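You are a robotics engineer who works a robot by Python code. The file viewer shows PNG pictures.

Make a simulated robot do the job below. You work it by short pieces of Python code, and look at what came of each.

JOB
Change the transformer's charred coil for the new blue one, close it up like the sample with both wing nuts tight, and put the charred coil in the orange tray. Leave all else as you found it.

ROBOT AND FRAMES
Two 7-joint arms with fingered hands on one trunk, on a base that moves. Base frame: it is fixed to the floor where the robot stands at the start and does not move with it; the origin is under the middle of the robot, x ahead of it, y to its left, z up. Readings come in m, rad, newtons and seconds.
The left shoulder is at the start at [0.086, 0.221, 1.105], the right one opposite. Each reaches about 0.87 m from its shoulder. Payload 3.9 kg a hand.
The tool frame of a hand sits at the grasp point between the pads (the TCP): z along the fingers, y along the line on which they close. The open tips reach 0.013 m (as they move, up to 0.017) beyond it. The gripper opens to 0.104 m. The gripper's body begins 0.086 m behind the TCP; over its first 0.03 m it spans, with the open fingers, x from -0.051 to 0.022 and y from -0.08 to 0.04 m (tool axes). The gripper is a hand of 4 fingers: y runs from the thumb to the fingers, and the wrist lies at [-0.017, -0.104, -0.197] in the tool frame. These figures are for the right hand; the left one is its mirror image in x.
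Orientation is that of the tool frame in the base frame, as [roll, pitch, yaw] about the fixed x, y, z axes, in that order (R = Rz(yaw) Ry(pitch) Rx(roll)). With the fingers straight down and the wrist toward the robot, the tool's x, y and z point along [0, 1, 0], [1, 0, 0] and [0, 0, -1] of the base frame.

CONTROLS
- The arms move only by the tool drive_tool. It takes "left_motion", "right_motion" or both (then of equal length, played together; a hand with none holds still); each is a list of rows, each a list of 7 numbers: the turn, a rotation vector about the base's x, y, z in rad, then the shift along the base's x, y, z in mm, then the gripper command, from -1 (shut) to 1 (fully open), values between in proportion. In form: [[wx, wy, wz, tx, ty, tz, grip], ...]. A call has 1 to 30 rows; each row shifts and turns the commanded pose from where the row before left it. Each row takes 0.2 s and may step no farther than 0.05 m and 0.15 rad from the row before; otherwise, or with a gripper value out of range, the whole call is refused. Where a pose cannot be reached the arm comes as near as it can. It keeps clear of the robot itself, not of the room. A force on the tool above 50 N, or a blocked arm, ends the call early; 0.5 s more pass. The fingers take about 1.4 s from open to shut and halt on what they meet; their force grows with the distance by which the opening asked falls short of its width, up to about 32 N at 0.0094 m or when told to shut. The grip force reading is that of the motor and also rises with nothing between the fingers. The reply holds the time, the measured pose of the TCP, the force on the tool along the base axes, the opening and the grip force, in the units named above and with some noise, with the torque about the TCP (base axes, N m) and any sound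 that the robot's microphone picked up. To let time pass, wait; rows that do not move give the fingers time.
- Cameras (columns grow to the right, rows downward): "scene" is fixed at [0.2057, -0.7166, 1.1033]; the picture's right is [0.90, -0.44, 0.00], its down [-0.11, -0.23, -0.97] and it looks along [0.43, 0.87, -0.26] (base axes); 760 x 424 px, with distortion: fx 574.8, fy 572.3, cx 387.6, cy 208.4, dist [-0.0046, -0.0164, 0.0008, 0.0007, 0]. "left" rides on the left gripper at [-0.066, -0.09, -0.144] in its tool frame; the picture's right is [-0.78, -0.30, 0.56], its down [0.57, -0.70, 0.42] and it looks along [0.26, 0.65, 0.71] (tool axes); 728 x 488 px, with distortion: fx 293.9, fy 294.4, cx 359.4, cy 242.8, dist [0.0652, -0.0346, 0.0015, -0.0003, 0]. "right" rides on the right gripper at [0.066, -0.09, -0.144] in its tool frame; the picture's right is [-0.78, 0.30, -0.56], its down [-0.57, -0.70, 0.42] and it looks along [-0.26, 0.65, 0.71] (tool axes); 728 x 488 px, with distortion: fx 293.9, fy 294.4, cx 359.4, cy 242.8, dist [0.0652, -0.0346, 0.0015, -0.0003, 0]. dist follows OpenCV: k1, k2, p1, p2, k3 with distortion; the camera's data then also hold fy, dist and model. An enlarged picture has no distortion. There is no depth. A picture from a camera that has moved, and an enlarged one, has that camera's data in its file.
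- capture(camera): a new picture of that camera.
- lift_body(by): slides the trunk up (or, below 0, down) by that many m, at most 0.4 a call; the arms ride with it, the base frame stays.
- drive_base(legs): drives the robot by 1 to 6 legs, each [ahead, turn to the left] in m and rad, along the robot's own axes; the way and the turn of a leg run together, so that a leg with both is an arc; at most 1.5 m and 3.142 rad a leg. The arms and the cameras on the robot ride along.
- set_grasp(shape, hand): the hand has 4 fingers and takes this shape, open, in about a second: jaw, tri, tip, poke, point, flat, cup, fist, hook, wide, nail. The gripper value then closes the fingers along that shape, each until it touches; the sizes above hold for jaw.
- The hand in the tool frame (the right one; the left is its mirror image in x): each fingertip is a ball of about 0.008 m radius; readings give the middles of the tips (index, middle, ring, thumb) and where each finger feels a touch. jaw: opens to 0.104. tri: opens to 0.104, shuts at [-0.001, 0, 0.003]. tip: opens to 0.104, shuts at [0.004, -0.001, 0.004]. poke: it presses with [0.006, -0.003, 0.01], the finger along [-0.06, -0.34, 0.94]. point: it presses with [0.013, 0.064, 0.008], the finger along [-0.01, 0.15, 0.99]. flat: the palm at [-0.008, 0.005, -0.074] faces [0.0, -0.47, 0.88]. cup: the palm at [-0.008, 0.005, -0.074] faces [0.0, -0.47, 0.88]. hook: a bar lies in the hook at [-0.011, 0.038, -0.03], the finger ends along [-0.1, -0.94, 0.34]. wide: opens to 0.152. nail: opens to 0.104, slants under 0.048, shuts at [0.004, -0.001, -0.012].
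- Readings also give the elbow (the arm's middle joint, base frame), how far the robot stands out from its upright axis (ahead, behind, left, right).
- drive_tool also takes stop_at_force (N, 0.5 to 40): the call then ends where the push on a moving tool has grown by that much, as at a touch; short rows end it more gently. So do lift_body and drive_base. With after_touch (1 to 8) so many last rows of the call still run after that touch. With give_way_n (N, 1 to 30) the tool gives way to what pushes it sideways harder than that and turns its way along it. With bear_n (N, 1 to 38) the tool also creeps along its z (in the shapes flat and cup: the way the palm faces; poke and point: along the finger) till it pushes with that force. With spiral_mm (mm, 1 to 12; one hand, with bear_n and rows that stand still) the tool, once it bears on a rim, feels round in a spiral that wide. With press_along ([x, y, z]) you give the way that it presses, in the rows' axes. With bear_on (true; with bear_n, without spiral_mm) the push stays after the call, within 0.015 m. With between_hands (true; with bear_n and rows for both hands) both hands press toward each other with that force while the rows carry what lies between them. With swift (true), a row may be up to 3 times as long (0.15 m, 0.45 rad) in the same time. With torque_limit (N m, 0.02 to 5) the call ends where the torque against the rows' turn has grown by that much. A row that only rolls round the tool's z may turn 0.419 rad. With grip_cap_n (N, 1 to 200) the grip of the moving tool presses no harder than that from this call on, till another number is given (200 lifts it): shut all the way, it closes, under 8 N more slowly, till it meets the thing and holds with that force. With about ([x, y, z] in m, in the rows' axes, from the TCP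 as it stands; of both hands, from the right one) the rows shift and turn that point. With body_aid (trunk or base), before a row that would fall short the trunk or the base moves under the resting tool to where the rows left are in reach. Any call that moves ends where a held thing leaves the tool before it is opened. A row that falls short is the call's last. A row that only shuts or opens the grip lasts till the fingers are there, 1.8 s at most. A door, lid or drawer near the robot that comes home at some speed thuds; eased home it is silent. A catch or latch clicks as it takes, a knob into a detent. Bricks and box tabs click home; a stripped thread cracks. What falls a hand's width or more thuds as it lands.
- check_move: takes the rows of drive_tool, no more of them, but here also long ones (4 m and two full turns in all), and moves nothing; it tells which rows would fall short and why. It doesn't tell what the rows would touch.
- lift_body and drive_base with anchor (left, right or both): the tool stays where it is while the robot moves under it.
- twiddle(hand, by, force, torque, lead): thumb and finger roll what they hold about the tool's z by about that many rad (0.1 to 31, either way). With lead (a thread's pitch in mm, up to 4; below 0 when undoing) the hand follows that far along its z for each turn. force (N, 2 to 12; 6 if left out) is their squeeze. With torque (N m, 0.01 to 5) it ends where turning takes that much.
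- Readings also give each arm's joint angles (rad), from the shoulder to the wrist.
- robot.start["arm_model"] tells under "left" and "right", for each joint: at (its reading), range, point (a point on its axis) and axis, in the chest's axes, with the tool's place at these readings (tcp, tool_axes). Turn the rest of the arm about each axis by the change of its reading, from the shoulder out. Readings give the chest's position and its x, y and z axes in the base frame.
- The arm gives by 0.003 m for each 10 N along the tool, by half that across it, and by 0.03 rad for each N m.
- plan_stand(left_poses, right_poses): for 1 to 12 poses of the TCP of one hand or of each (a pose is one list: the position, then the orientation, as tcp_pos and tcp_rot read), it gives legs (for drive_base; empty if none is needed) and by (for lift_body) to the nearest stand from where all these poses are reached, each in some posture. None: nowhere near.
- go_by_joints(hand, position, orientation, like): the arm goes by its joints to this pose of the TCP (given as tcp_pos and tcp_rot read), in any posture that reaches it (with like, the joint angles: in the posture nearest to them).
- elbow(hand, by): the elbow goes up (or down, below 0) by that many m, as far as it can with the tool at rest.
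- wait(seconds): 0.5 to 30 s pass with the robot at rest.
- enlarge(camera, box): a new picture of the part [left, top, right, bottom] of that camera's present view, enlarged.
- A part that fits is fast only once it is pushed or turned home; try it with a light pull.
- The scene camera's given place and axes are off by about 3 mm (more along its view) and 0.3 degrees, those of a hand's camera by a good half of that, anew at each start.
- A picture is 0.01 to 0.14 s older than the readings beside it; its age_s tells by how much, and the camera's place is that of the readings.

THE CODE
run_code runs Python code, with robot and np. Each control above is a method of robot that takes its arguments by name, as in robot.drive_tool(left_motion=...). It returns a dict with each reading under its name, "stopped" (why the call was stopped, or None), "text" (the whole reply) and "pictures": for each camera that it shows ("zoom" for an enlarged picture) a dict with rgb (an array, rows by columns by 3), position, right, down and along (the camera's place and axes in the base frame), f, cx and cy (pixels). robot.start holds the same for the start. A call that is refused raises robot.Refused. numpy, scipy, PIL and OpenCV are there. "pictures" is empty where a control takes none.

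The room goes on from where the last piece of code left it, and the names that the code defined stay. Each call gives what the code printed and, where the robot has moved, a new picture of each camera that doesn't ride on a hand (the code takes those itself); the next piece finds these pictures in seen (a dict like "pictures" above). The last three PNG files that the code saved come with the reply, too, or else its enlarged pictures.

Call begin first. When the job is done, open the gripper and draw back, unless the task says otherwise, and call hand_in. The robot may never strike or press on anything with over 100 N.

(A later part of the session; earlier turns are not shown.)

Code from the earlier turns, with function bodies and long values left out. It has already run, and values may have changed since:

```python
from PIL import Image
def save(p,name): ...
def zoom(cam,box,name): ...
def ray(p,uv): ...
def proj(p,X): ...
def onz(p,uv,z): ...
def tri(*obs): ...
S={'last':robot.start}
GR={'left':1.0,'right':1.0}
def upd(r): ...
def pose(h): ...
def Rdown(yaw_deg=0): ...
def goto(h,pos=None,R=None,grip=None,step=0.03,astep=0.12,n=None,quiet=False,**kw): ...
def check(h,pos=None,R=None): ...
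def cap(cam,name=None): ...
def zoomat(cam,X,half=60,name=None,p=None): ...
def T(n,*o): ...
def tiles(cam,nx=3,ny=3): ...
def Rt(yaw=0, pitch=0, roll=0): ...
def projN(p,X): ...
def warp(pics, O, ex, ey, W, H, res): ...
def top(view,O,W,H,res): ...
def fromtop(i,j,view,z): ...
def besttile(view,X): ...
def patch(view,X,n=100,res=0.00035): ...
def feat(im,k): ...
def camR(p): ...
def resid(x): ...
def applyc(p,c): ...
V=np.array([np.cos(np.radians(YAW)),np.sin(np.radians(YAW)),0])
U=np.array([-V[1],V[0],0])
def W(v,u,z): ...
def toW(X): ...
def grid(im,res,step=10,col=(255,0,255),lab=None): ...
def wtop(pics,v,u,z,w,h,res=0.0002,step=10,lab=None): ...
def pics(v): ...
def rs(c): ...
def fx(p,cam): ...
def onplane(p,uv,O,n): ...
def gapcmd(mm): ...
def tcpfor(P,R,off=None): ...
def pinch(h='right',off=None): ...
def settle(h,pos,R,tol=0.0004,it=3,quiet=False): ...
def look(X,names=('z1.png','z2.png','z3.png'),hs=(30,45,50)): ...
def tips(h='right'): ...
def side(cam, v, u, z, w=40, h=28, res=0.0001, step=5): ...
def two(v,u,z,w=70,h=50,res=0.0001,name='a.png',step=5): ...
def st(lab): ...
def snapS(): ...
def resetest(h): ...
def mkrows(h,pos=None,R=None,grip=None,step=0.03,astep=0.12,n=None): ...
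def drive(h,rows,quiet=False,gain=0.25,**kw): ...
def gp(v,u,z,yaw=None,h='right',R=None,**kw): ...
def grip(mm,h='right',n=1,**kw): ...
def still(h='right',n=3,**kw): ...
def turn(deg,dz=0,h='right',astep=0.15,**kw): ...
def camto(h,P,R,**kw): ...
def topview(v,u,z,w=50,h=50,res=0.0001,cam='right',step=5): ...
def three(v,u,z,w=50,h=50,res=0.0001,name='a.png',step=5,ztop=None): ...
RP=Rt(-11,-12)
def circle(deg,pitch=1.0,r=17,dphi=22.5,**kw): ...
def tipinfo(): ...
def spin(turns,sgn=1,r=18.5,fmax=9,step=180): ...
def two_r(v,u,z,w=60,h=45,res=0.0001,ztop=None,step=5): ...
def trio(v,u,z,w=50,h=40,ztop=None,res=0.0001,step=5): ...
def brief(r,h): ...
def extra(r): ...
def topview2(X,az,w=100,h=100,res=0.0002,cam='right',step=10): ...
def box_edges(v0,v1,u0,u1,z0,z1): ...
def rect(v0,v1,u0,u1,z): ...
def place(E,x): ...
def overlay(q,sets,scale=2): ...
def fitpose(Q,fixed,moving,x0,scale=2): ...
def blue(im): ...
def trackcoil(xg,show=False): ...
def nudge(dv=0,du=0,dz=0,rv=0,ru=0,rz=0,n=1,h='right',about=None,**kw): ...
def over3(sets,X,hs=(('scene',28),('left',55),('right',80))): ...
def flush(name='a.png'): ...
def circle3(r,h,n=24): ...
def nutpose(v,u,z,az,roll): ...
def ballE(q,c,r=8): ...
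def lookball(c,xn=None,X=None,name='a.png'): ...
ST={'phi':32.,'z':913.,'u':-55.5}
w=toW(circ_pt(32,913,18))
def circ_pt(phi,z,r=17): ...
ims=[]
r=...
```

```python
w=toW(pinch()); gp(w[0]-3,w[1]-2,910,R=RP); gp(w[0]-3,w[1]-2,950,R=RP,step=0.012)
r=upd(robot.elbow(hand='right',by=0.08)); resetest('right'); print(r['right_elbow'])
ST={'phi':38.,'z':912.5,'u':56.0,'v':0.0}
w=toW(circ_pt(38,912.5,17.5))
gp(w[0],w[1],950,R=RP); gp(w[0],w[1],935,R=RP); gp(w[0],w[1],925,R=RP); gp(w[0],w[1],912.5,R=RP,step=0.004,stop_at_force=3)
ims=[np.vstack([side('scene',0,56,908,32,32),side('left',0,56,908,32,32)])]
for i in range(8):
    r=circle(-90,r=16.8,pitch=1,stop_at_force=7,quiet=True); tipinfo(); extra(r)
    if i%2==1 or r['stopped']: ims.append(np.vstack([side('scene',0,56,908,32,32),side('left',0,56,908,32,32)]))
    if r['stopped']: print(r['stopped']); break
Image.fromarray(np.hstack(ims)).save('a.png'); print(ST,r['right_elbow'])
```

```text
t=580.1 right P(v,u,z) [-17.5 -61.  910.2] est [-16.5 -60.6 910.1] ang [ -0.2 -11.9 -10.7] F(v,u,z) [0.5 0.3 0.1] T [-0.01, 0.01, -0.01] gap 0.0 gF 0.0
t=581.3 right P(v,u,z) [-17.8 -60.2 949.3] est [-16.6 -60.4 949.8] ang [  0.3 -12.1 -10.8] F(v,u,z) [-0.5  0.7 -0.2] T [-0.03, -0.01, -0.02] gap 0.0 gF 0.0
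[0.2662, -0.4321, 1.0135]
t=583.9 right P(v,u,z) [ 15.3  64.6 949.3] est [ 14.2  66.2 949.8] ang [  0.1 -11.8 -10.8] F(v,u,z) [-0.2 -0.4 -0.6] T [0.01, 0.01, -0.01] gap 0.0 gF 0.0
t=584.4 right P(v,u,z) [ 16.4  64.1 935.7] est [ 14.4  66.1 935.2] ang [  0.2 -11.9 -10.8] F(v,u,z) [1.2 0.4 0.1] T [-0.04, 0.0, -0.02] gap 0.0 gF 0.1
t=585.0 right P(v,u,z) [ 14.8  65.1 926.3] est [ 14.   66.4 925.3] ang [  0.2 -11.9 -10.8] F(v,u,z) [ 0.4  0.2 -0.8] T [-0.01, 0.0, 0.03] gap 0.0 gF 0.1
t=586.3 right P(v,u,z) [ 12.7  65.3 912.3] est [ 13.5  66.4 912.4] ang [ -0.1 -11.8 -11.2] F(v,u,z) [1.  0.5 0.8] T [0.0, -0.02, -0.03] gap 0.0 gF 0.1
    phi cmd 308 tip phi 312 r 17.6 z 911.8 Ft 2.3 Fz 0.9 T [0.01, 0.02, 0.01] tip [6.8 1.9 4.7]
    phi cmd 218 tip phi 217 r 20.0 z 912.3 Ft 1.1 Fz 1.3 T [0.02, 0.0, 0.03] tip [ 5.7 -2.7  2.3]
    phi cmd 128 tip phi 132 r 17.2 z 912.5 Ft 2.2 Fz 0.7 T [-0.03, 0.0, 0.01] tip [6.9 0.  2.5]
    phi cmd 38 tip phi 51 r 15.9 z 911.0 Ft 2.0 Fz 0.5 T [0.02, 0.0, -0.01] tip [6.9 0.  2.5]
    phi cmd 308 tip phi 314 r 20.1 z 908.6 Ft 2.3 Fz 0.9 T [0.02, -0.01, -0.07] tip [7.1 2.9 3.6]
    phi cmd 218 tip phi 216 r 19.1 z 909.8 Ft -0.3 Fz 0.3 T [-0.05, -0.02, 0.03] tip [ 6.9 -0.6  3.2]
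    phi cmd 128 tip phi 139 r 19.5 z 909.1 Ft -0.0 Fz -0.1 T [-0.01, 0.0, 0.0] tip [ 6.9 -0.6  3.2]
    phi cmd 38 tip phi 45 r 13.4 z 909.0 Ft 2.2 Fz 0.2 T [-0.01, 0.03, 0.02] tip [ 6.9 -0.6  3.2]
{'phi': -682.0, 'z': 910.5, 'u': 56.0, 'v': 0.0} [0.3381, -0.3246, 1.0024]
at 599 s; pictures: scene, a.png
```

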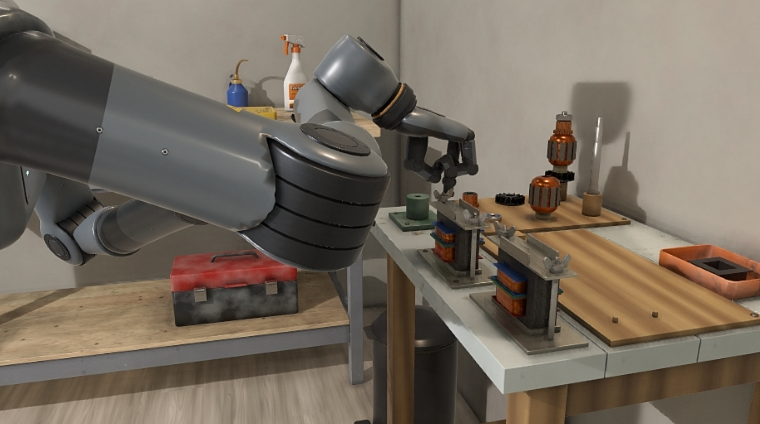

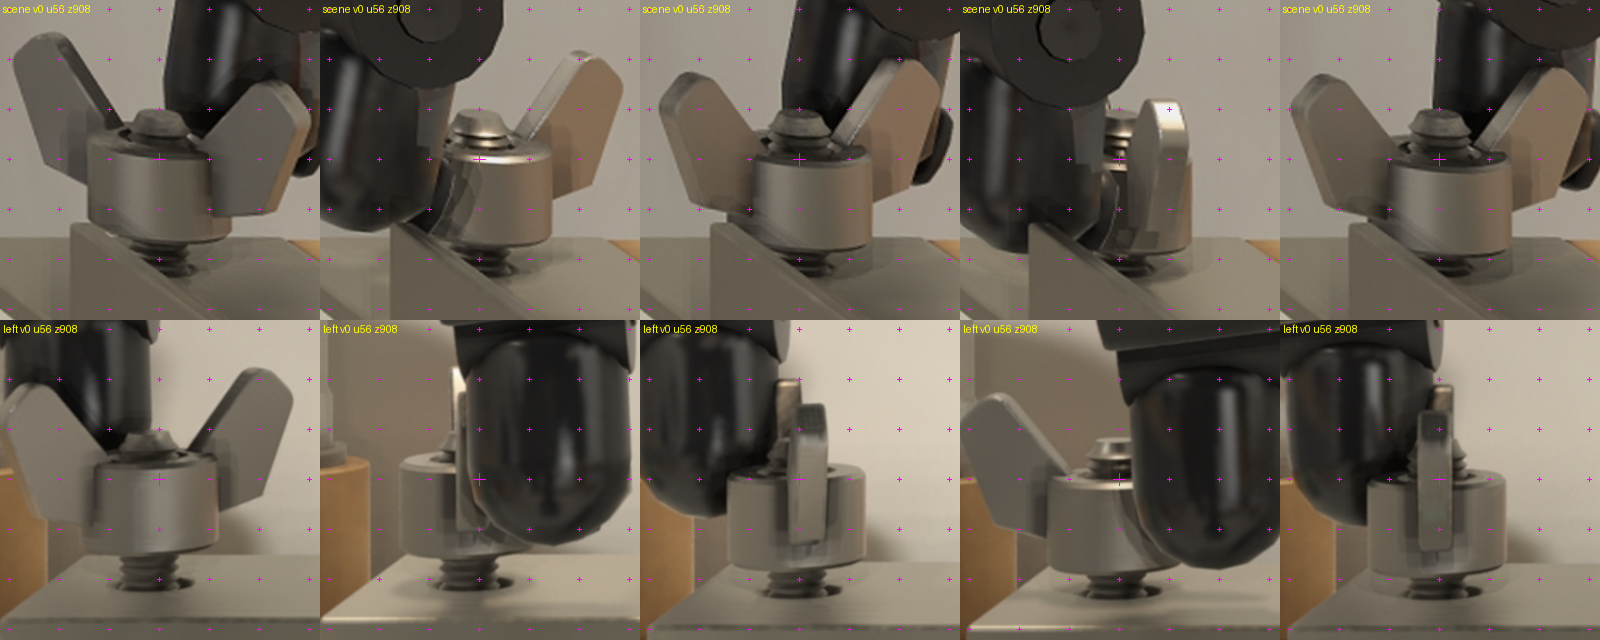

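```python
ST['u']=57.2; ST['z']=911
ims=[]
for i in range(12):
    r=circle(-90,r=16.5,pitch=0.7,stop_at_force=6,quiet=True); tipinfo(); extra(r)
    F=np.array(r['right_contact_force']); hard=np.hypot(F[0],F[1])>4.5
    if i%3==2 or r['stopped'] or hard: ims.append(np.vstack([side('scene',0,56,908,32,32),side('left',0,56,908,32,32)]))
    if r['stopped'] or hard: print(r['stopped']); break
Image.fromarray(np.hstack(ims)).save('a.png'); print(ST,r['right_elbow'])
```

```text
phi cmd 308 tip phi 311 r 18.9 z 906.8 Ft 1.9 Fz -0.2 T [0.0, 0.01, 0.0] tip [7.  2.8 4.5]
    phi cmd 218 tip phi 215 r 19.6 z 912.2 Ft 2.1 Fz -1.0 T [0.0, 0.0, -0.02] tip [ 6.6 -2.2  1.9]
    phi cmd 128 tip phi 139 r 17.8 z 911.8 Ft 1.6 Fz -0.7 T [0.0, 0.0, 0.02] tip [ 5.6 -0.9  1.9]
    phi cmd 38 tip phi 44 r 15.2 z 909.6 Ft 2.1 Fz -0.2 T [0.01, 0.0, 0.03] tip [ 7.2 -0.9  2.9]
    phi cmd 308 tip phi 318 r 18.7 z 907.6 Ft 1.7 Fz -0.1 T [-0.03, 0.0, -0.03] tip [6.7 2.5 4.6]
    phi cmd 218 tip phi 213 r 18.1 z 911.0 Ft 1.6 Fz -0.9 T [-0.01, 0.02, 0.02] tip [ 7.6 -1.   2.5]
    phi cmd 128 tip phi 142 r 20.4 z 911.3 Ft 0.3 Fz 0.4 T [0.0, 0.03, 0.0] tip [ 5.7 -4.4  0.9]
    phi cmd 38 tip phi 38 r 15.9 z 910.7 Ft 2.8 Fz 0.0 T [0.0, 0.01, 0.0] tip [6.7 0.3 3. ]
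    phi cmd 308 tip phi 324 r 20.0 z 909.2 Ft 0.6 Fz -1.3 T [0.0, 0.01, -0.03] tip [7.5 5.1 4.7]
    phi cmd 218 tip phi 219 r 19.8 z 910.5 Ft 3.0 Fz -0.6 T [0.0, 0.02, 0.0] tip [ 6.8 -0.7  2.9]
stopped at phi -162.0
    phi cmd 218 tip phi 194 r 19.1 z 911.3 Ft 1.5 Fz 0.8 T [0.01, -0.01, 0.01] tip [ 7.4 -1.6  1.6]
stopped in row 3 (right hand): the force on the tool changed by as much as was asked; the commanded pose now lies on the row's line, as far along as the tool got
{'phi': -1582.0, 'z': 909.2500000000005, 'u': 57.2, 'v': 0.0, 'stopphi': np.float64(-161.99646286035352)} [0.3263, -0.3404, 0.9966]
at 615 s; pictures: scene, a.png
```

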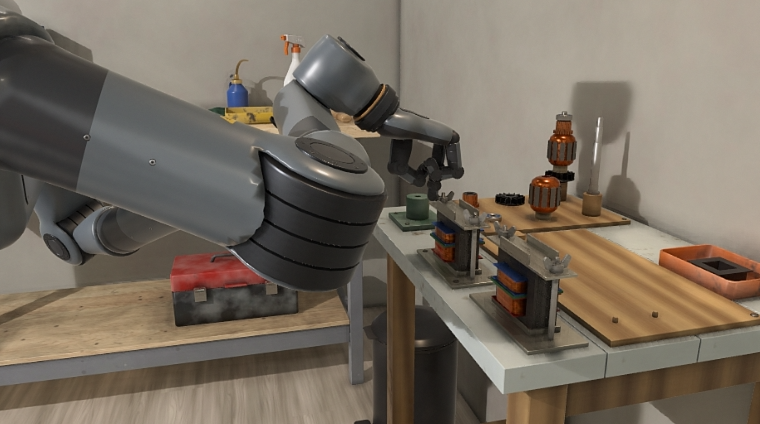

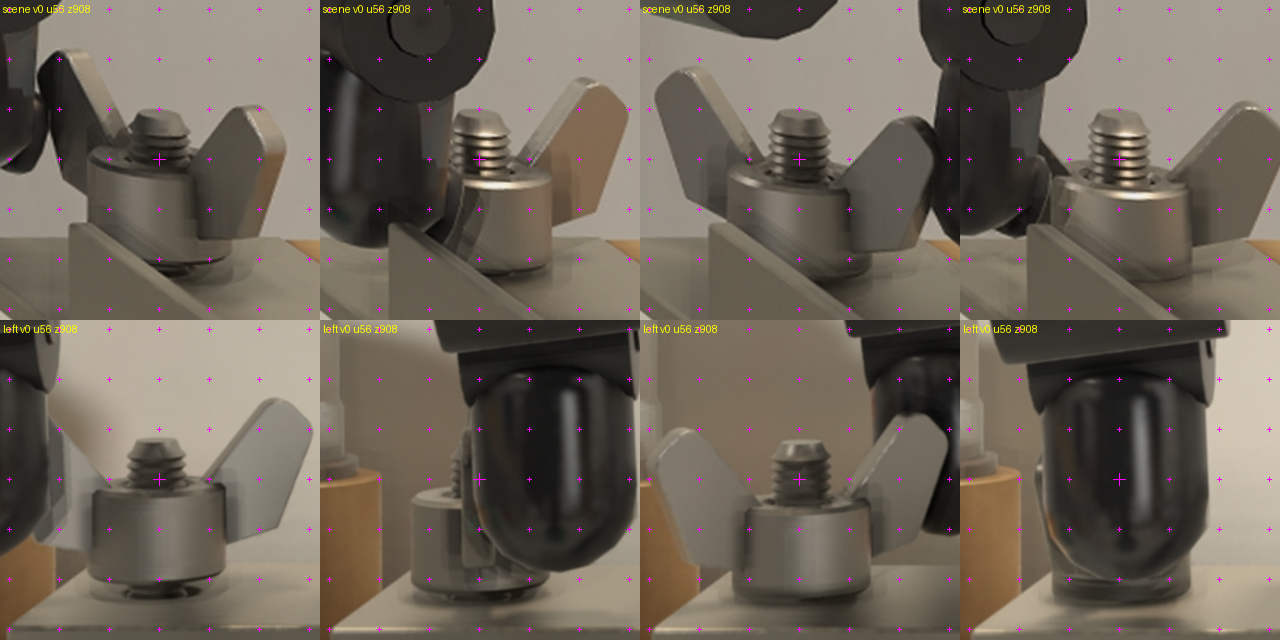

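```python
r=still(); print(toW(pinch()).round(1), tips(), r['right_contact_force'])
# back off CCW slightly (away from wing), then lift
w=toW(pinch())
r=nudge(dv=-1.5,du=-2,dz=0); 
r=nudge(dz=45,n=3)
print(toW(pinch()).round(1))
Image.fromarray(np.vstack([trio(0,56,905,50,36,ztop=912),trio(0,-56,905,50,36,ztop=912)])).save('a.png')
```

```text
t=616.1 right P(v,u,z) [-16.1  51.6 910.6] est [-15.6  52.1 910.4] ang [ -0.4 -11.8 -11.3] F(v,u,z) [-0.6 -0.8  1.2] T [0.04, -0.02, 0.03] gap 0.0 gF 0.1
[-16.1  51.6 910.6] [[-18.2, 52.1, 911.1], [-30.5, 34.1, 957.8], [-29.5, 52.0, 951.5]] [-0.7, -0.7, 1.2]
t=616.8 right P(v,u,z) [-16.4  50.  910.4] est [-17.1  50.1 910.4] ang [ -0.4 -11.8 -11.4] F(v,u,z) [-1.6 -0.5 -0.5] T [-0.03, -0.02, 0.0] gap 0.0 gF 0.1
t=617.9 right P(v,u,z) [-15.2  51.5 954.3] est [-17.1  50.1 955.4] ang [ -0.4 -11.8 -11.4] F(v,u,z) [ 0.4 -0.5  0.1] T [-0.01, 0.01, 0.04] gap 0.0 gF 0.2
[-15.2  51.5 954.3]
at 618 s; pictures: scene, a.png
```

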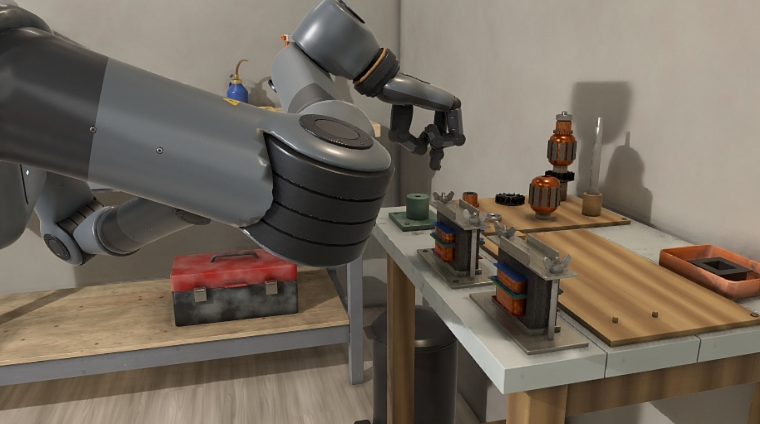

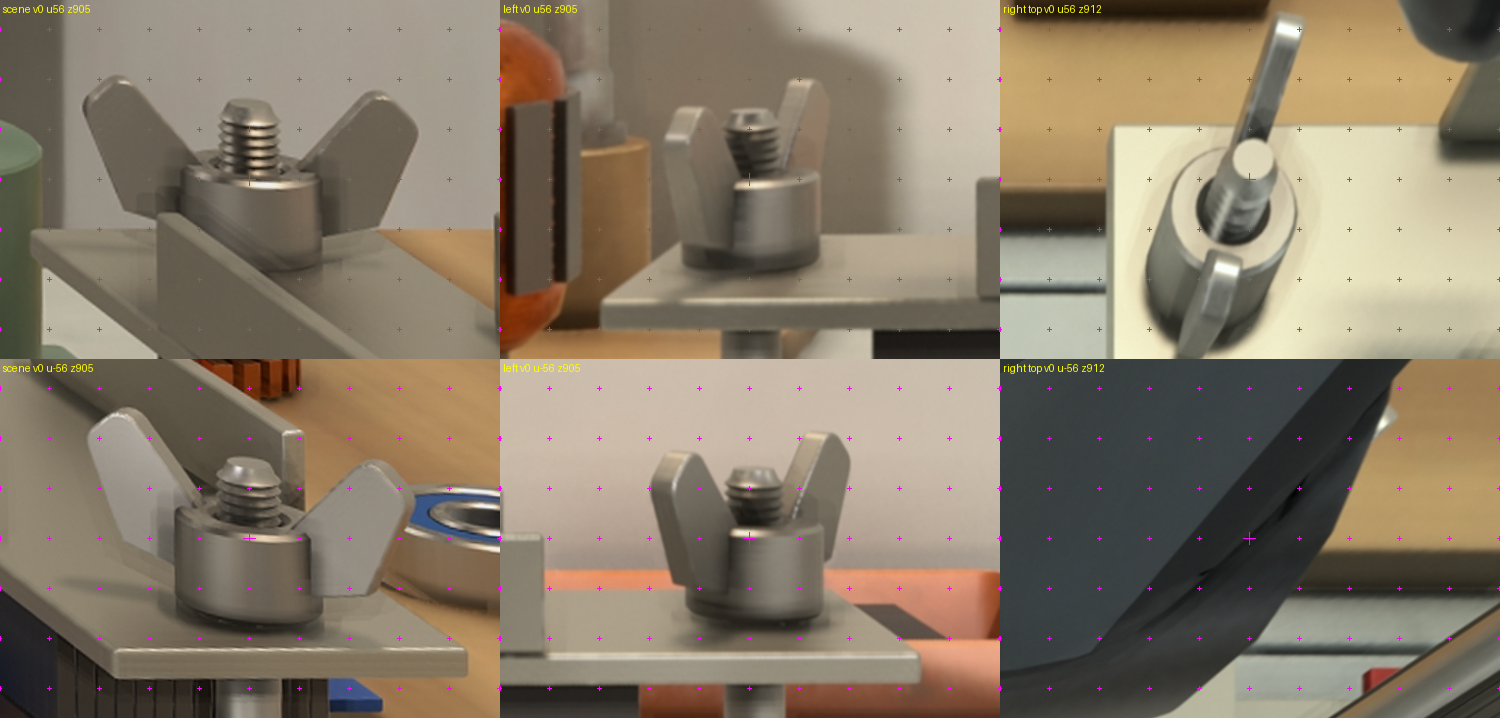

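```python
print(S['last']['right_elbow'] if 'right_elbow' in S['last'] else [k for k in S['last'].keys()])
ST.update(u=-54.8,v=0,phi=235,z=910.0)
p=toW(circ_pt(235,950,16.5))
r=gp(*p,R=RP); extra(r)
r=gp(p[0],p[1],922,R=RP,stop_at_force=4); extra(r)
print(tips())
Image.fromarray(trio(0,-56,912,70,50,ztop=912,res=0.00014)).save('a.png')
```

```text
[0.3327, -0.3368, 1.01]
t=619.2 right P(v,u,z) [-11.7 -65.  947.7] est [-10.  -67.5 949.4] ang [ -0.  -11.9 -10.9] F(v,u,z) [-0.1 -0.1  0.8] T [0.0, 0.0, -0.01] gap 0.0 gF 0.0
t=620.8 right P(v,u,z) [-10.1 -66.7 920.8] est [ -9.6 -67.9 921.7] ang [ -0.1 -11.8 -11. ] F(v,u,z) [0.4 0.1 0. ] T [0.0, 0.04, -0.02] gap 0.0 gF 0.1
[[-10.9, -66.3, 920.7], [-24.4, -84.5, 967.9], [-23.1, -67.1, 962.1]]
at 621 s; pictures: scene, a.png
```

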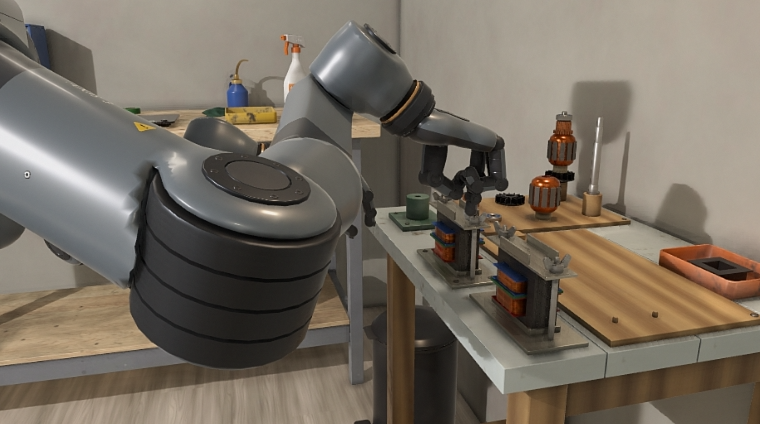

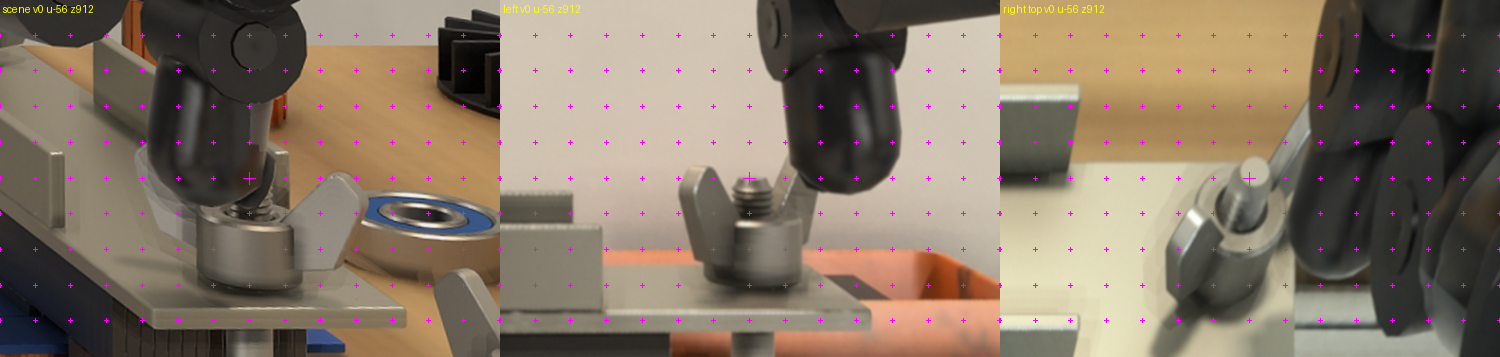

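```python
r=upd(robot.elbow(hand='right',by=0.10)); print(r['right_elbow']); resetest('right')
p=toW(circ_pt(235,910,16.5))
r=gp(p[0],p[1],921,R=RP); 
r=gp(*p,R=RP,stop_at_force=4); extra(r); tipinfo()
for i in range(2):
    r=circle(-90,r=16.5,pitch=0.5,stop_at_force=5); extra(r); tipinfo()
    if r['stopped']: break
Image.fromarray(trio(0,-56,908,60,40,ztop=912,res=0.00012)).save('a.png')
```

```text
[0.2671, -0.4527, 1.1072]
t=622.5 right P(v,u,z) [ -8.6 -69.3 922.3] est [ -9.2 -68.6 921.3] ang [ -0.1 -11.9 -11. ] F(v,u,z) [-0.6 -0.3 -0.3] T [0.01, -0.04, -0.02] gap 0.0 gF 0.0
t=623.3 right P(v,u,z) [ -9.6 -69.7 910.4] est [ -9.5 -68.7 910.1] ang [  0.3 -12.  -10.9] F(v,u,z) [-0.2 -0.2 -0.2] T [-0.02, 0.01, 0.01] gap 0.0 gF 0.1
    phi cmd 235 tip phi 234 r 17.8 z 910.3 Ft 0.0 Fz -0.2 T [-0.02, 0.01, 0.01] tip [7.4 0.2 2.9]
t=624.9 right P(v,u,z) [-14.2 -47.  910.6] est [-13.6 -45.5 909.9] ang [  0.3 -12.  -10.9] F(v,u,z) [-1.  -0.6  0.1] T [0.02, -0.01, 0.0] gap 0.0 gF 0.1
    phi cmd 145 tip phi 156 r 18.6 z 911.2 Ft 1.0 Fz 0.1 T [0.02, -0.01, 0.0] tip [ 6.7 -1.7  1.8]
t=626.4 right P(v,u,z) [  9.8 -44.1 913.9] est [  9.5 -41.6 910.2] ang [  0.3 -12.  -10.8] F(v,u,z) [-0.9  2.  -0.7] T [-0.02, -0.03, 0.04] gap 0.0 gF 0.1
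    phi cmd 55 tip phi 50 r 13.6 z 913.2 Ft 2.0 Fz -0.7 T [-0.02, -0.03, 0.04] tip [ 6.7 -0.2  3.5]
at 626 s; pictures: scene, a.png
```

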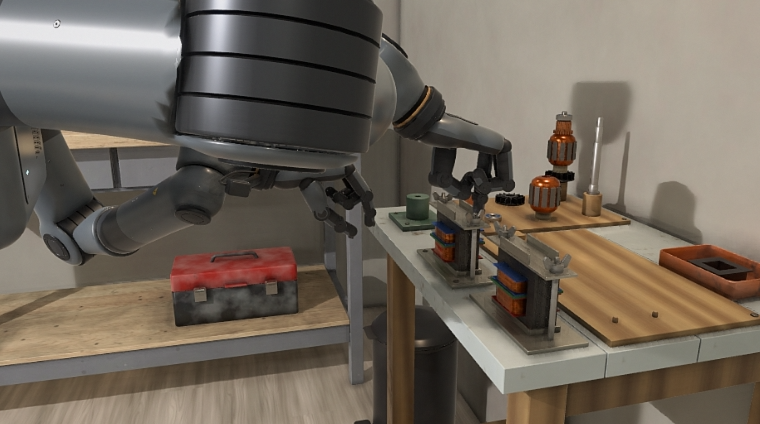

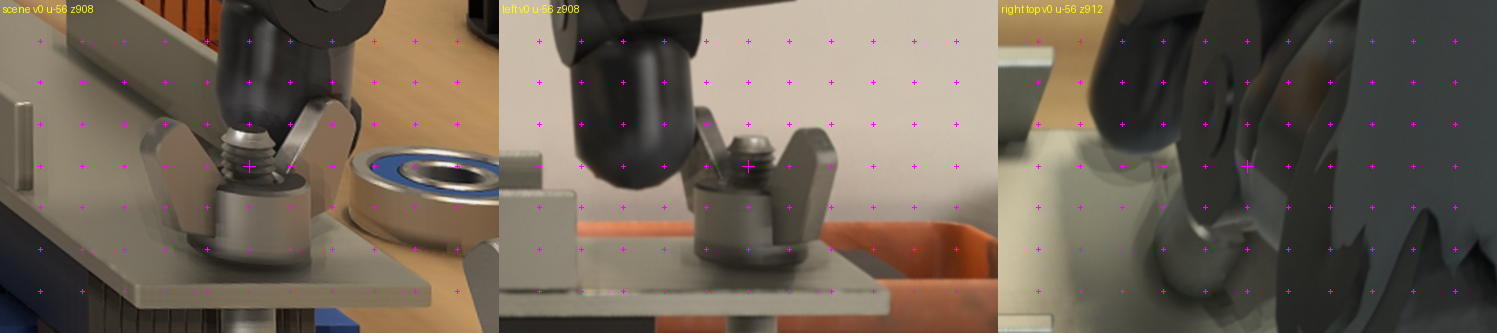

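```python
r=still(n=2); tipinfo(); print(r['right_elbow'])
for i in range(3):
    r=circle(-45,r=16.5,pitch=0.5,stop_at_force=5); extra(r); tipinfo()
    if r['stopped']: break
print(r['right_elbow'])
Image.fromarray(trio(0,-56,908,60,40,ztop=912,res=0.00012)).save('a.png')
```

```text
t=626.9 right P(v,u,z) [  9.9 -44.5 913.9] est [  9.5 -41.6 910.2] ang [  0.3 -12.  -10.8] F(v,u,z) [-2.3  1.9  0.6] T [0.02, 0.02, 0.03] gap 0.0 gF 0.0
    phi cmd 55 tip phi 49 r 13.3 z 913.2 Ft 3.0 Fz 0.6 T [0.02, 0.02, 0.03] tip [ 6.7 -0.2  3.5]
[0.2851, -0.4328, 1.0945]
t=627.9 right P(v,u,z) [ 18.3 -53.5 912.8] est [ 16.5 -52.1 910. ] ang [  0.3 -12.  -10.8] F(v,u,z) [ 0.4  1.8 -0.2] T [0.0, 0.01, 0.0] gap 0.0 gF 0.1
    phi cmd 10 tip phi 2 r 18.5 z 911.9 Ft 1.8 Fz -0.2 T [0.0, 0.01, 0.0] tip [6.2 1.  3.9]
t=628.9 right P(v,u,z) [ 16.  -67.3 910.4] est [ 13.8 -64.6 909.7] ang [  0.3 -12.  -10.9] F(v,u,z) [1.9 1.4 0. ] T [-0.02, -0.01, 0.03] gap 0.0 gF 0.1
    phi cmd 325 tip phi 321 r 21.0 z 909.5 Ft 2.3 Fz 0.0 T [-0.02, -0.01, 0.03] tip [6.2 1.  3.9]
t=630.0 right P(v,u,z) [  5.  -72.3 912.6] est [  3.1 -71.2 909.9] ang [  0.3 -12.  -10.9] F(v,u,z) [ 2.3  0.1 -0.8] T [0.01, -0.03, -0.04] gap 0.0 gF 0.1
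    phi cmd 280 tip phi 287 r 18.4 z 913.0 Ft 2.3 Fz -0.8 T [0.01, -0.03, -0.04] tip [6.9 1.4 2.7]
[0.2657, -0.4509, 1.0986]
at 630 s; pictures: scene, a.png
```

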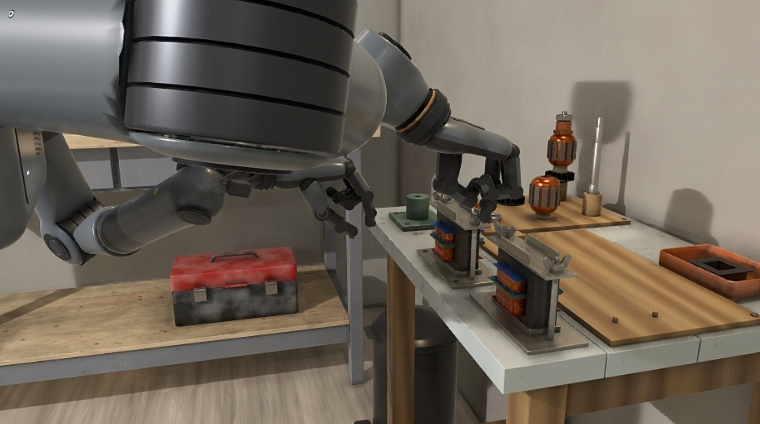

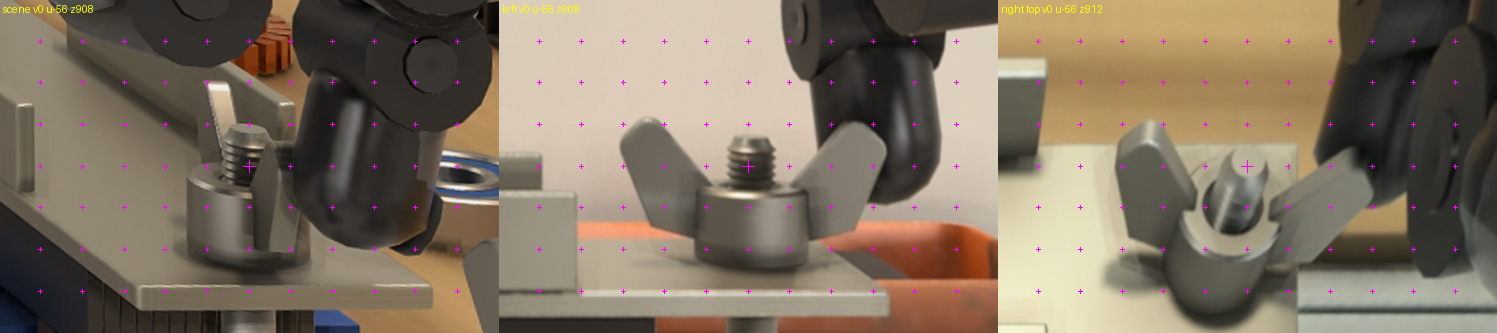

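```python
for i in range(4):
    r=circle(-45,r=16.5,pitch=0.5,stop_at_force=4); extra(r); tipinfo()
    F=np.array(r['right_contact_force'])
    if r['stopped'] or np.linalg.norm(F)>5: break
print(r['right_elbow'])
Image.fromarray(trio(0,-56,908,60,40,ztop=912,res=0.00012)).save('a.png')
```

```text
t=631.2 right P(v,u,z) [ -7.1 -68.5 912.1] est [ -9.2 -68.3 909.8] ang [  0.3 -12.  -11.1] F(v,u,z) [ 3.1 -0.   0.2] T [0.05, -0.01, -0.01] gap 0.0 gF 0.0
    phi cmd 235 tip phi 235 r 16.5 z 911.5 Ft 2.5 Fz 0.2 T [0.05, -0.01, -0.01] tip [ 7.2 -1.4  3.1]
t=632.2 right P(v,u,z) [-15.7 -61.1 909.7] est [-16.2 -58.  909.5] ang [  0.2 -11.9 -11. ] F(v,u,z) [ 0.5 -3.7 -0.8] T [-0.01, -0.02, -0.02] gap 0.0 gF 0.1
    phi cmd 190 tip phi 198 r 19.4 z 910.1 Ft 3.6 Fz -0.8 T [-0.01, -0.02, -0.02] tip [ 7.3 -1.7  2. ]
t=634.0 right P(v,u,z) [-16.7 -44.6 910.1] est [-16.7 -44.6 910.1] ang [  0.4 -12.  -10.7] F(v,u,z) [-5.4 -0.4  0.3] T [0.01, 0.0, 0.02] gap 0.0 gF 0.0 STOP=stopped in row 2 (right hand): the force on the tool changed by as much as was asked; the 
stopped at phi 148.5
    phi cmd 190 tip phi 157 r 22.4 z 910.0 Ft 2.6 Fz 0.3 T [0.01, 0.0, 0.02] tip [ 5.7 -2.9  2.3]
[0.2788, -0.4386, 1.0962]
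at 634 s; pictures: scene, a.png
```

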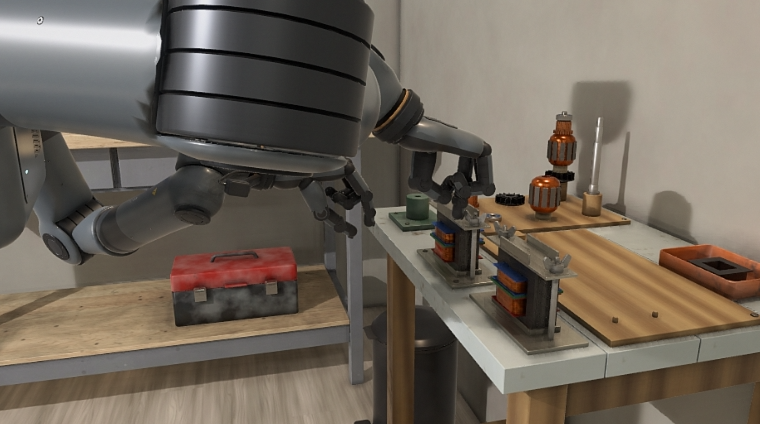

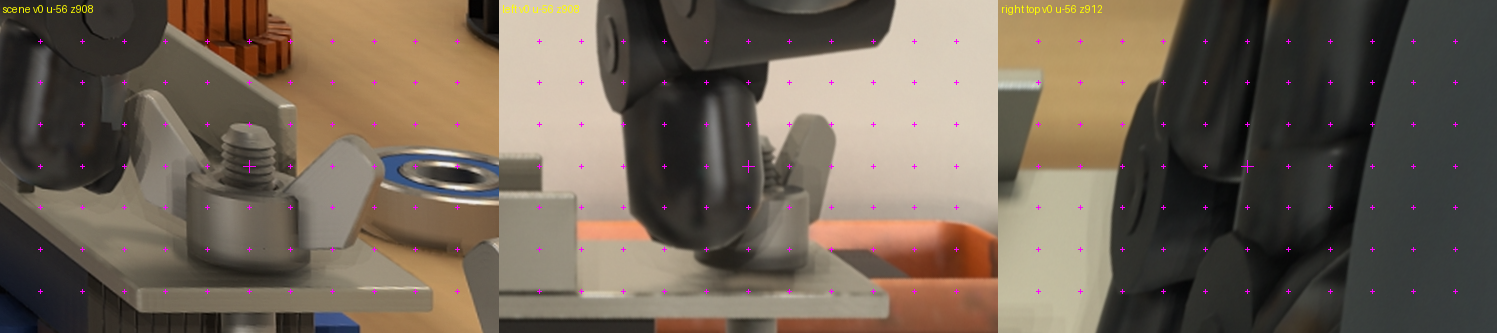

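```python
r=nudge(dv=-3,du=-2); r=nudge(dz=65,n=4)
r=upd(robot.set_grasp(shape='tip',hand='right')); GR['right']=1.0; resetest('right')
OFF=np.array([0.004,-0.001,0.0035])
r=grip(20,n=3,grip_cap_n=12)
r=gp(0,-56,960,R=Rt(0,0)); print(tips(), r['right_elbow'])
Image.fromarray(np.vstack([trio(0,56,905,50,36,ztop=912),trio(0,-56,905,50,36,ztop=912)])).save('a.png')
p=cap('right'); save(p,'b.png')
```

```text
t=634.6 right P(v,u,z) [-18.4 -45.9 908.5] est [-19.7 -46.6 910.1] ang [  0.2 -12.4 -10.9] F(v,u,z) [-3.2  0.2 -0.2] T [-0.03, -0.01, 0.03] gap 0.0 gF 0.0
t=636.6 right P(v,u,z) [-15.8 -46.8 974.1] est [-19.7 -46.6 975.1] ang [  0.2 -12.2 -11. ] F(v,u,z) [ 0.1 -0.1  0.7] T [0.03, -0.01, -0.02] gap 0.0 gF 0.0
t=639.8 right P(v,u,z) [-17.6 -49.9 973.3] est [-17.6 -49.9 973.3] ang [  0.2 -12.2 -11.1] F(v,u,z) [ 0.1  0.5 -0.9] T [0.01, 0.0, -0.02] gap 0.0199 gF 0.1
t=640.8 right P(v,u,z) [ -1.2 -56.1 960.3] est [ -0.3 -56.  960.1] ang [-0.1  0.   0.1] F(v,u,z) [-0.1  1.3  0.2] T [-0.01, 0.0, 0.01] gap 0.0199 gF 0.1
[[16.7, -48.5, 960.1], [0.1, -70.8, 1009.1], [-18.3, -63.7, 960.8]] [0.2761, -0.4456, 1.1258]
at 641 s; pictures: scene, a.png, b.png
```

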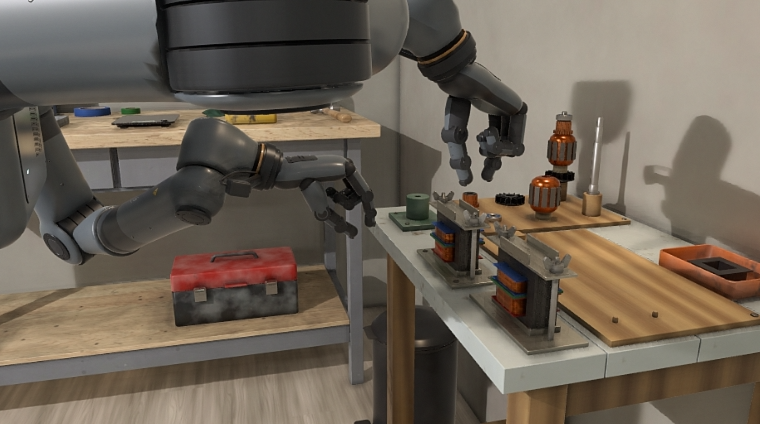

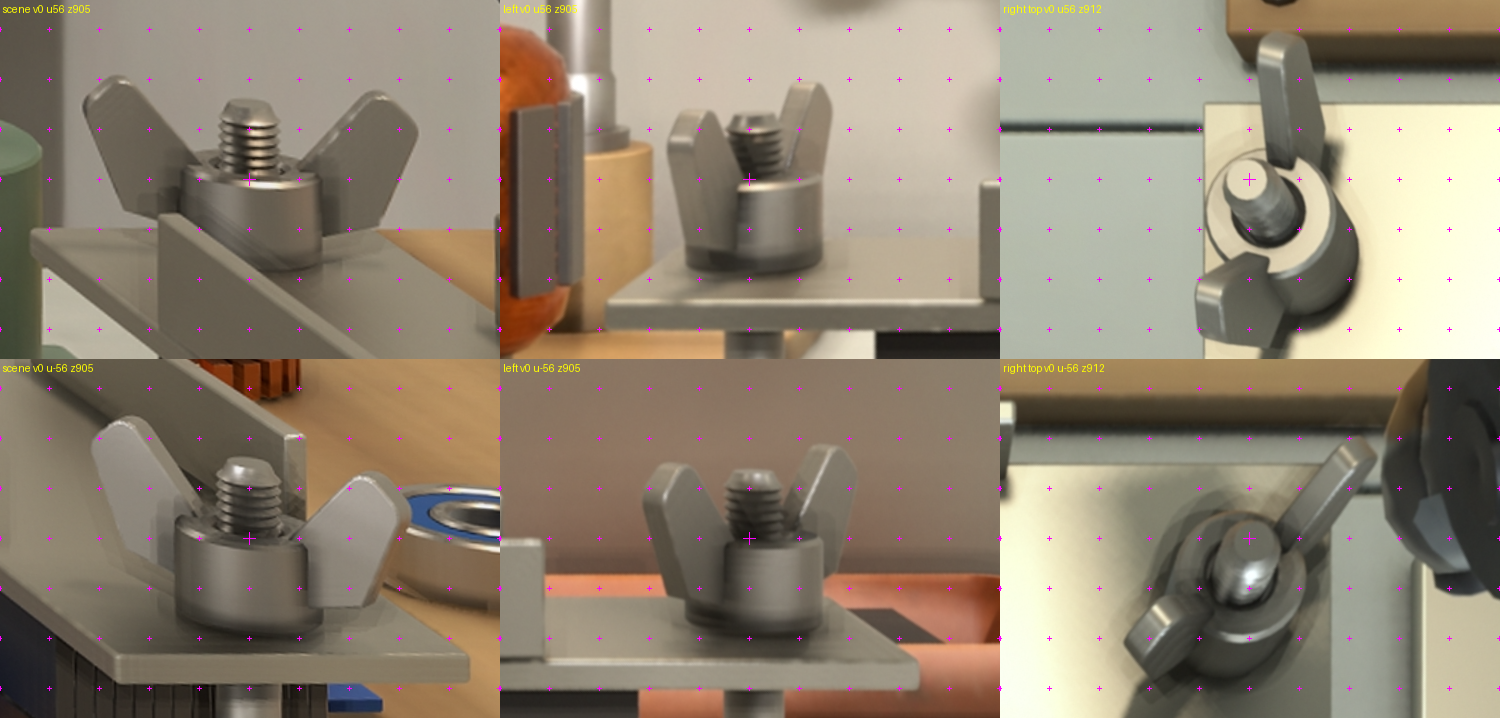

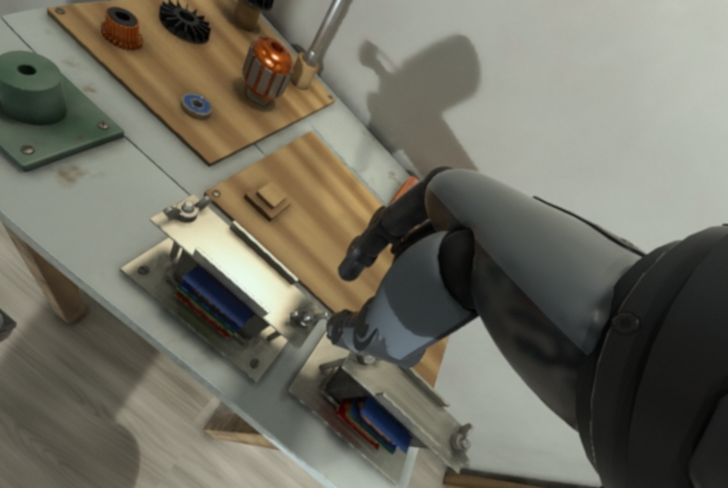

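```python
r=gp(0,-56,930,R=Rt(15,0)); print(tips())
r=gp(-1,-55.5,920,R=Rt(15,0),stop_at_force=4); print(tips())
r=gp(-1,-55.5,909,R=Rt(15,0),stop_at_force=4); print(tips()); extra(r)
Image.fromarray(trio(0,-56,908,70,45,ztop=910,res=0.00014)).save('a.png')
```

```text
t=641.7 right P(v,u,z) [ -1.7 -57.4 930.2] est [ -0.4 -56.3 930. ] ang [-0.1  0.  14.7] F(v,u,z) [ 0.5 -0.   0.8] T [0.02, 0.03, 0.04] gap 0.0199 gF 0.0
[[13.6, -45.4, 930.0], [3.2, -71.2, 979.0], [-16.4, -69.0, 930.7]]
t=642.5 right P(v,u,z) [ -2.  -56.8 922.5] est [ -1.2 -55.8 920.6] ang [-0.2  0.1 15. ] F(v,u,z) [0.1 0.6 0.1] T [-0.02, -0.05, -0.01] gap 0.0199 gF 0.2
[[13.3, -44.8, 922.2], [3.1, -70.5, 971.3], [-16.6, -68.5, 923.1]]
t=643.3 right P(v,u,z) [ -2.5 -57.  910.2] est [ -1.4 -55.9 909.3] ang [-0.2  0.1 15. ] F(v,u,z) [ 0.8 -0.3 -0.5] T [0.0, 0.01, 0.0] gap 0.0199 gF 0.1
[[12.7, -45.0, 909.9], [2.5, -70.8, 959.0], [-17.2, -68.7, 910.8]]
at 643 s; pictures: scene, a.png
```

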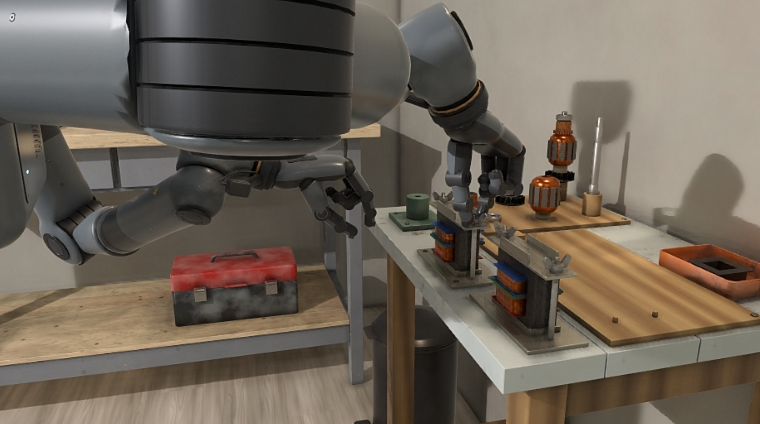

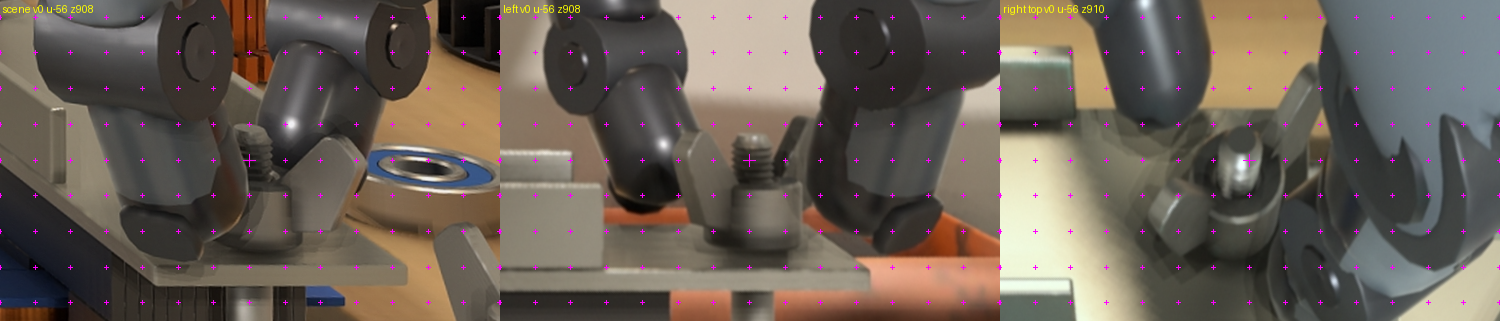

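```python
def tq(n=5,h='right'):
    r=still(n=n,quiet=True)
    Ts=[r['right_ft_torque']]
    for i in range(5):
        r=still(n=1,quiet=True); Ts.append(r['right_ft_torque'])
    T=np.mean(Ts,0); F=np.array(r['right_contact_force'])
    p,R=pose('right'); d=R.apply(OFF); Tc=T-np.cross(d,F)
    t=np.array(tips()); psi=np.degrees(np.arctan2(t[0,1]-t[2,1],t[0,0]-t[2,0]))
    y=R.apply([0,1,0]); yaw=np.degrees(np.arctan2(y[1],y[0]))
    print(f"  yaw {yaw:.1f} psi {psi:.1f} Tz {Tc[2]:.3f} F {F@V:.1f},{F@U:.1f},{F[2]:.1f} gap {r['right_gripper_opening'] if 'right_gripper_opening' in r else ''} idx {t[0]} th {t[2]}")
    return Tc[2]
print([k for k in S['last'].keys() if k.startswith('right')])
tq()
r=nudge(dz=-1.0)
r=grip(None,n=2,grip_cap_n=12); extra(r); tq()
Image.fromarray(trio(0,-56,908,70,45,ztop=910,res=0.00014)).save('a.png')
```

```text
['right_tcp_pos', 'right_tcp_rot', 'right_contact_force', 'right_ft_torque', 'right_finger_gap', 'right_gripper_force', 'right_shape', 'right_fingertips', 'right_joint angles', 'right_elbow', "right joints allow a turn about the tool's z of"]
  yaw 15.0 psi 38.4 Tz -0.017 F 0.0,-0.7,-0.2 gap  idx [ 12.8 -45.  909.8] th [-17.1 -68.7 910.7]
t=646.6 right P(v,u,z) [  0.3 -55.8 908.1] est [ -1.4 -55.9 908.3] ang [-0.2  0.1 15. ] F(v,u,z) [-0.  -0.3  0.7] T [0.0, -0.02, -0.02] gap 0.0199 gF 0.1
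t=648.1 right P(v,u,z) [ -0.2 -55.8 908.3] est [ -1.4 -55.9 908.3] ang [-0.2  0.1 15. ] F(v,u,z) [-0.7  0.2  1.3] T [0.0, 0.04, -0.02] gap 0.0085 gF 6.9
  yaw 15.1 psi 66.3 Tz 0.015 F 1.1,0.0,5.9 gap  idx [  3.7 -50.5 914.6] th [ -1.7 -62.8 914.6]
at 652 s; pictures: scene, a.png
```

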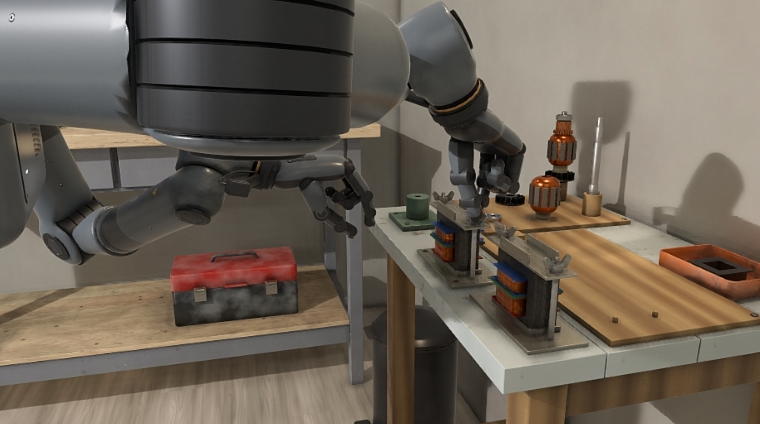

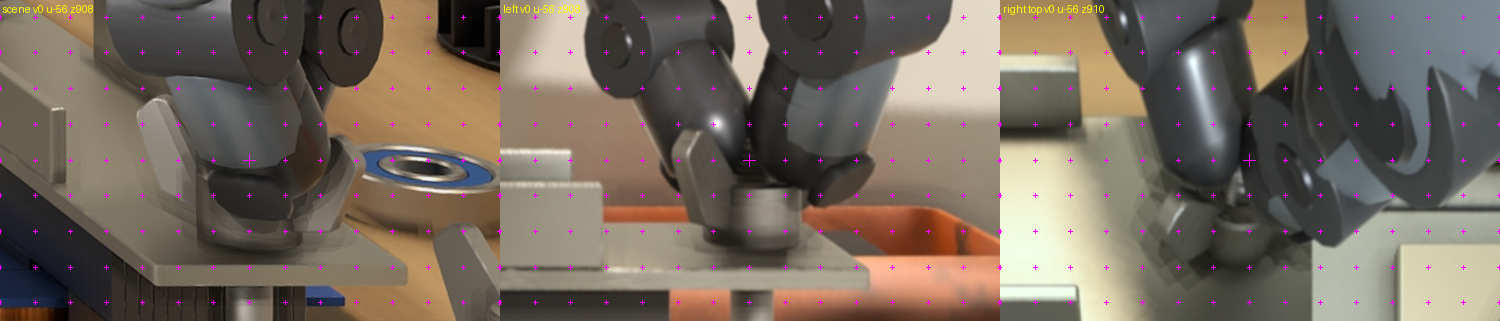

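```python
r=grip(18,n=3,grip_cap_n=200); print(tips())
r=grip(13.5,n=3); print(tips())
def tq(n=4,h='right'):
    r=still(n=n,quiet=True)
    Ts=[r['right_ft_torque']]
    for i in range(3):
        r=still(n=1,quiet=True); Ts.append(r['right_ft_torque'])
    T=np.mean(Ts,0); F=np.array(r['right_contact_force'])
    p,R=pose('right'); d=R.apply(OFF); Tc=T-np.cross(d,F)
    t=np.array(tips()); psi=np.degrees(np.arctan2(t[0,1]-t[2,1],t[0,0]-t[2,0]))
    y=R.apply([0,1,0]); yaw=np.degrees(np.arctan2(y[1],y[0]))
    print(f"  yaw {yaw:.1f} psi {psi:.1f} Tz {Tc[2]:.3f} F {F@V:.1f},{F@U:.1f},{F[2]:.1f} gap {r['right_finger_gap']} gF {r['right_gripper_force']} idx {t[0]} th {t[2]} mid {((t[0]+t[2])/2).round(1)} r {np.linalg.norm(t[0,:2]-t[2,:2])/2:.1f}")
    return Tc[2]
tq()
r=turn(-40,torque_limit=0.15,quiet=True); extra(r); print(r['stopped']); tq()
Image.fromarray(trio(0,-56,908,70,45,ztop=910,res=0.00014)).save('a.png')
```

```text
t=654.3 right P(v,u,z) [  0.9 -54.8 912.1] est [ -1.4 -55.9 908.3] ang [-0.1 -0.2 15.1] F(v,u,z) [-0.3  0.   0.3] T [-0.03, -0.02, 0.03] gap 0.0196 gF 0.0
[[14.0, -43.6, 911.4], [3.9, -70.2, 961.3], [-12.4, -66.3, 912.2]]
t=655.6 right P(v,u,z) [ -0.1 -54.9 910.8] est [ -1.4 -55.9 908.3] ang [-0.1 -0.2 15.1] F(v,u,z) [ 0.1 -0.6 -0.5] T [-0.01, 0.02, 0.0] gap 0.0137 gF 0.1
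[[11.0, -44.8, 909.5], [2.9, -70.3, 960.0], [-12.0, -64.1, 911.5]]
  yaw 15.1 psi 40.0 Tz 0.007 F 0.0,0.8,-0.3 gap 0.0134 gF 0.0 idx [ 11.1 -44.7 909.3] th [-11.9 -64.  911.3] mid [ -0.4 -54.4 910.3] r 15.0
None
  yaw -25.0 psi 5.7 Tz -0.018 F -1.4,0.6,-0.1 gap 0.0163 gF 4.5 idx [ 11.3 -52.8 908.3] th [-13.6 -55.3 907.6] mid [ -1.1 -54.  908. ] r 12.5
at 661 s; pictures: scene, a.png
```

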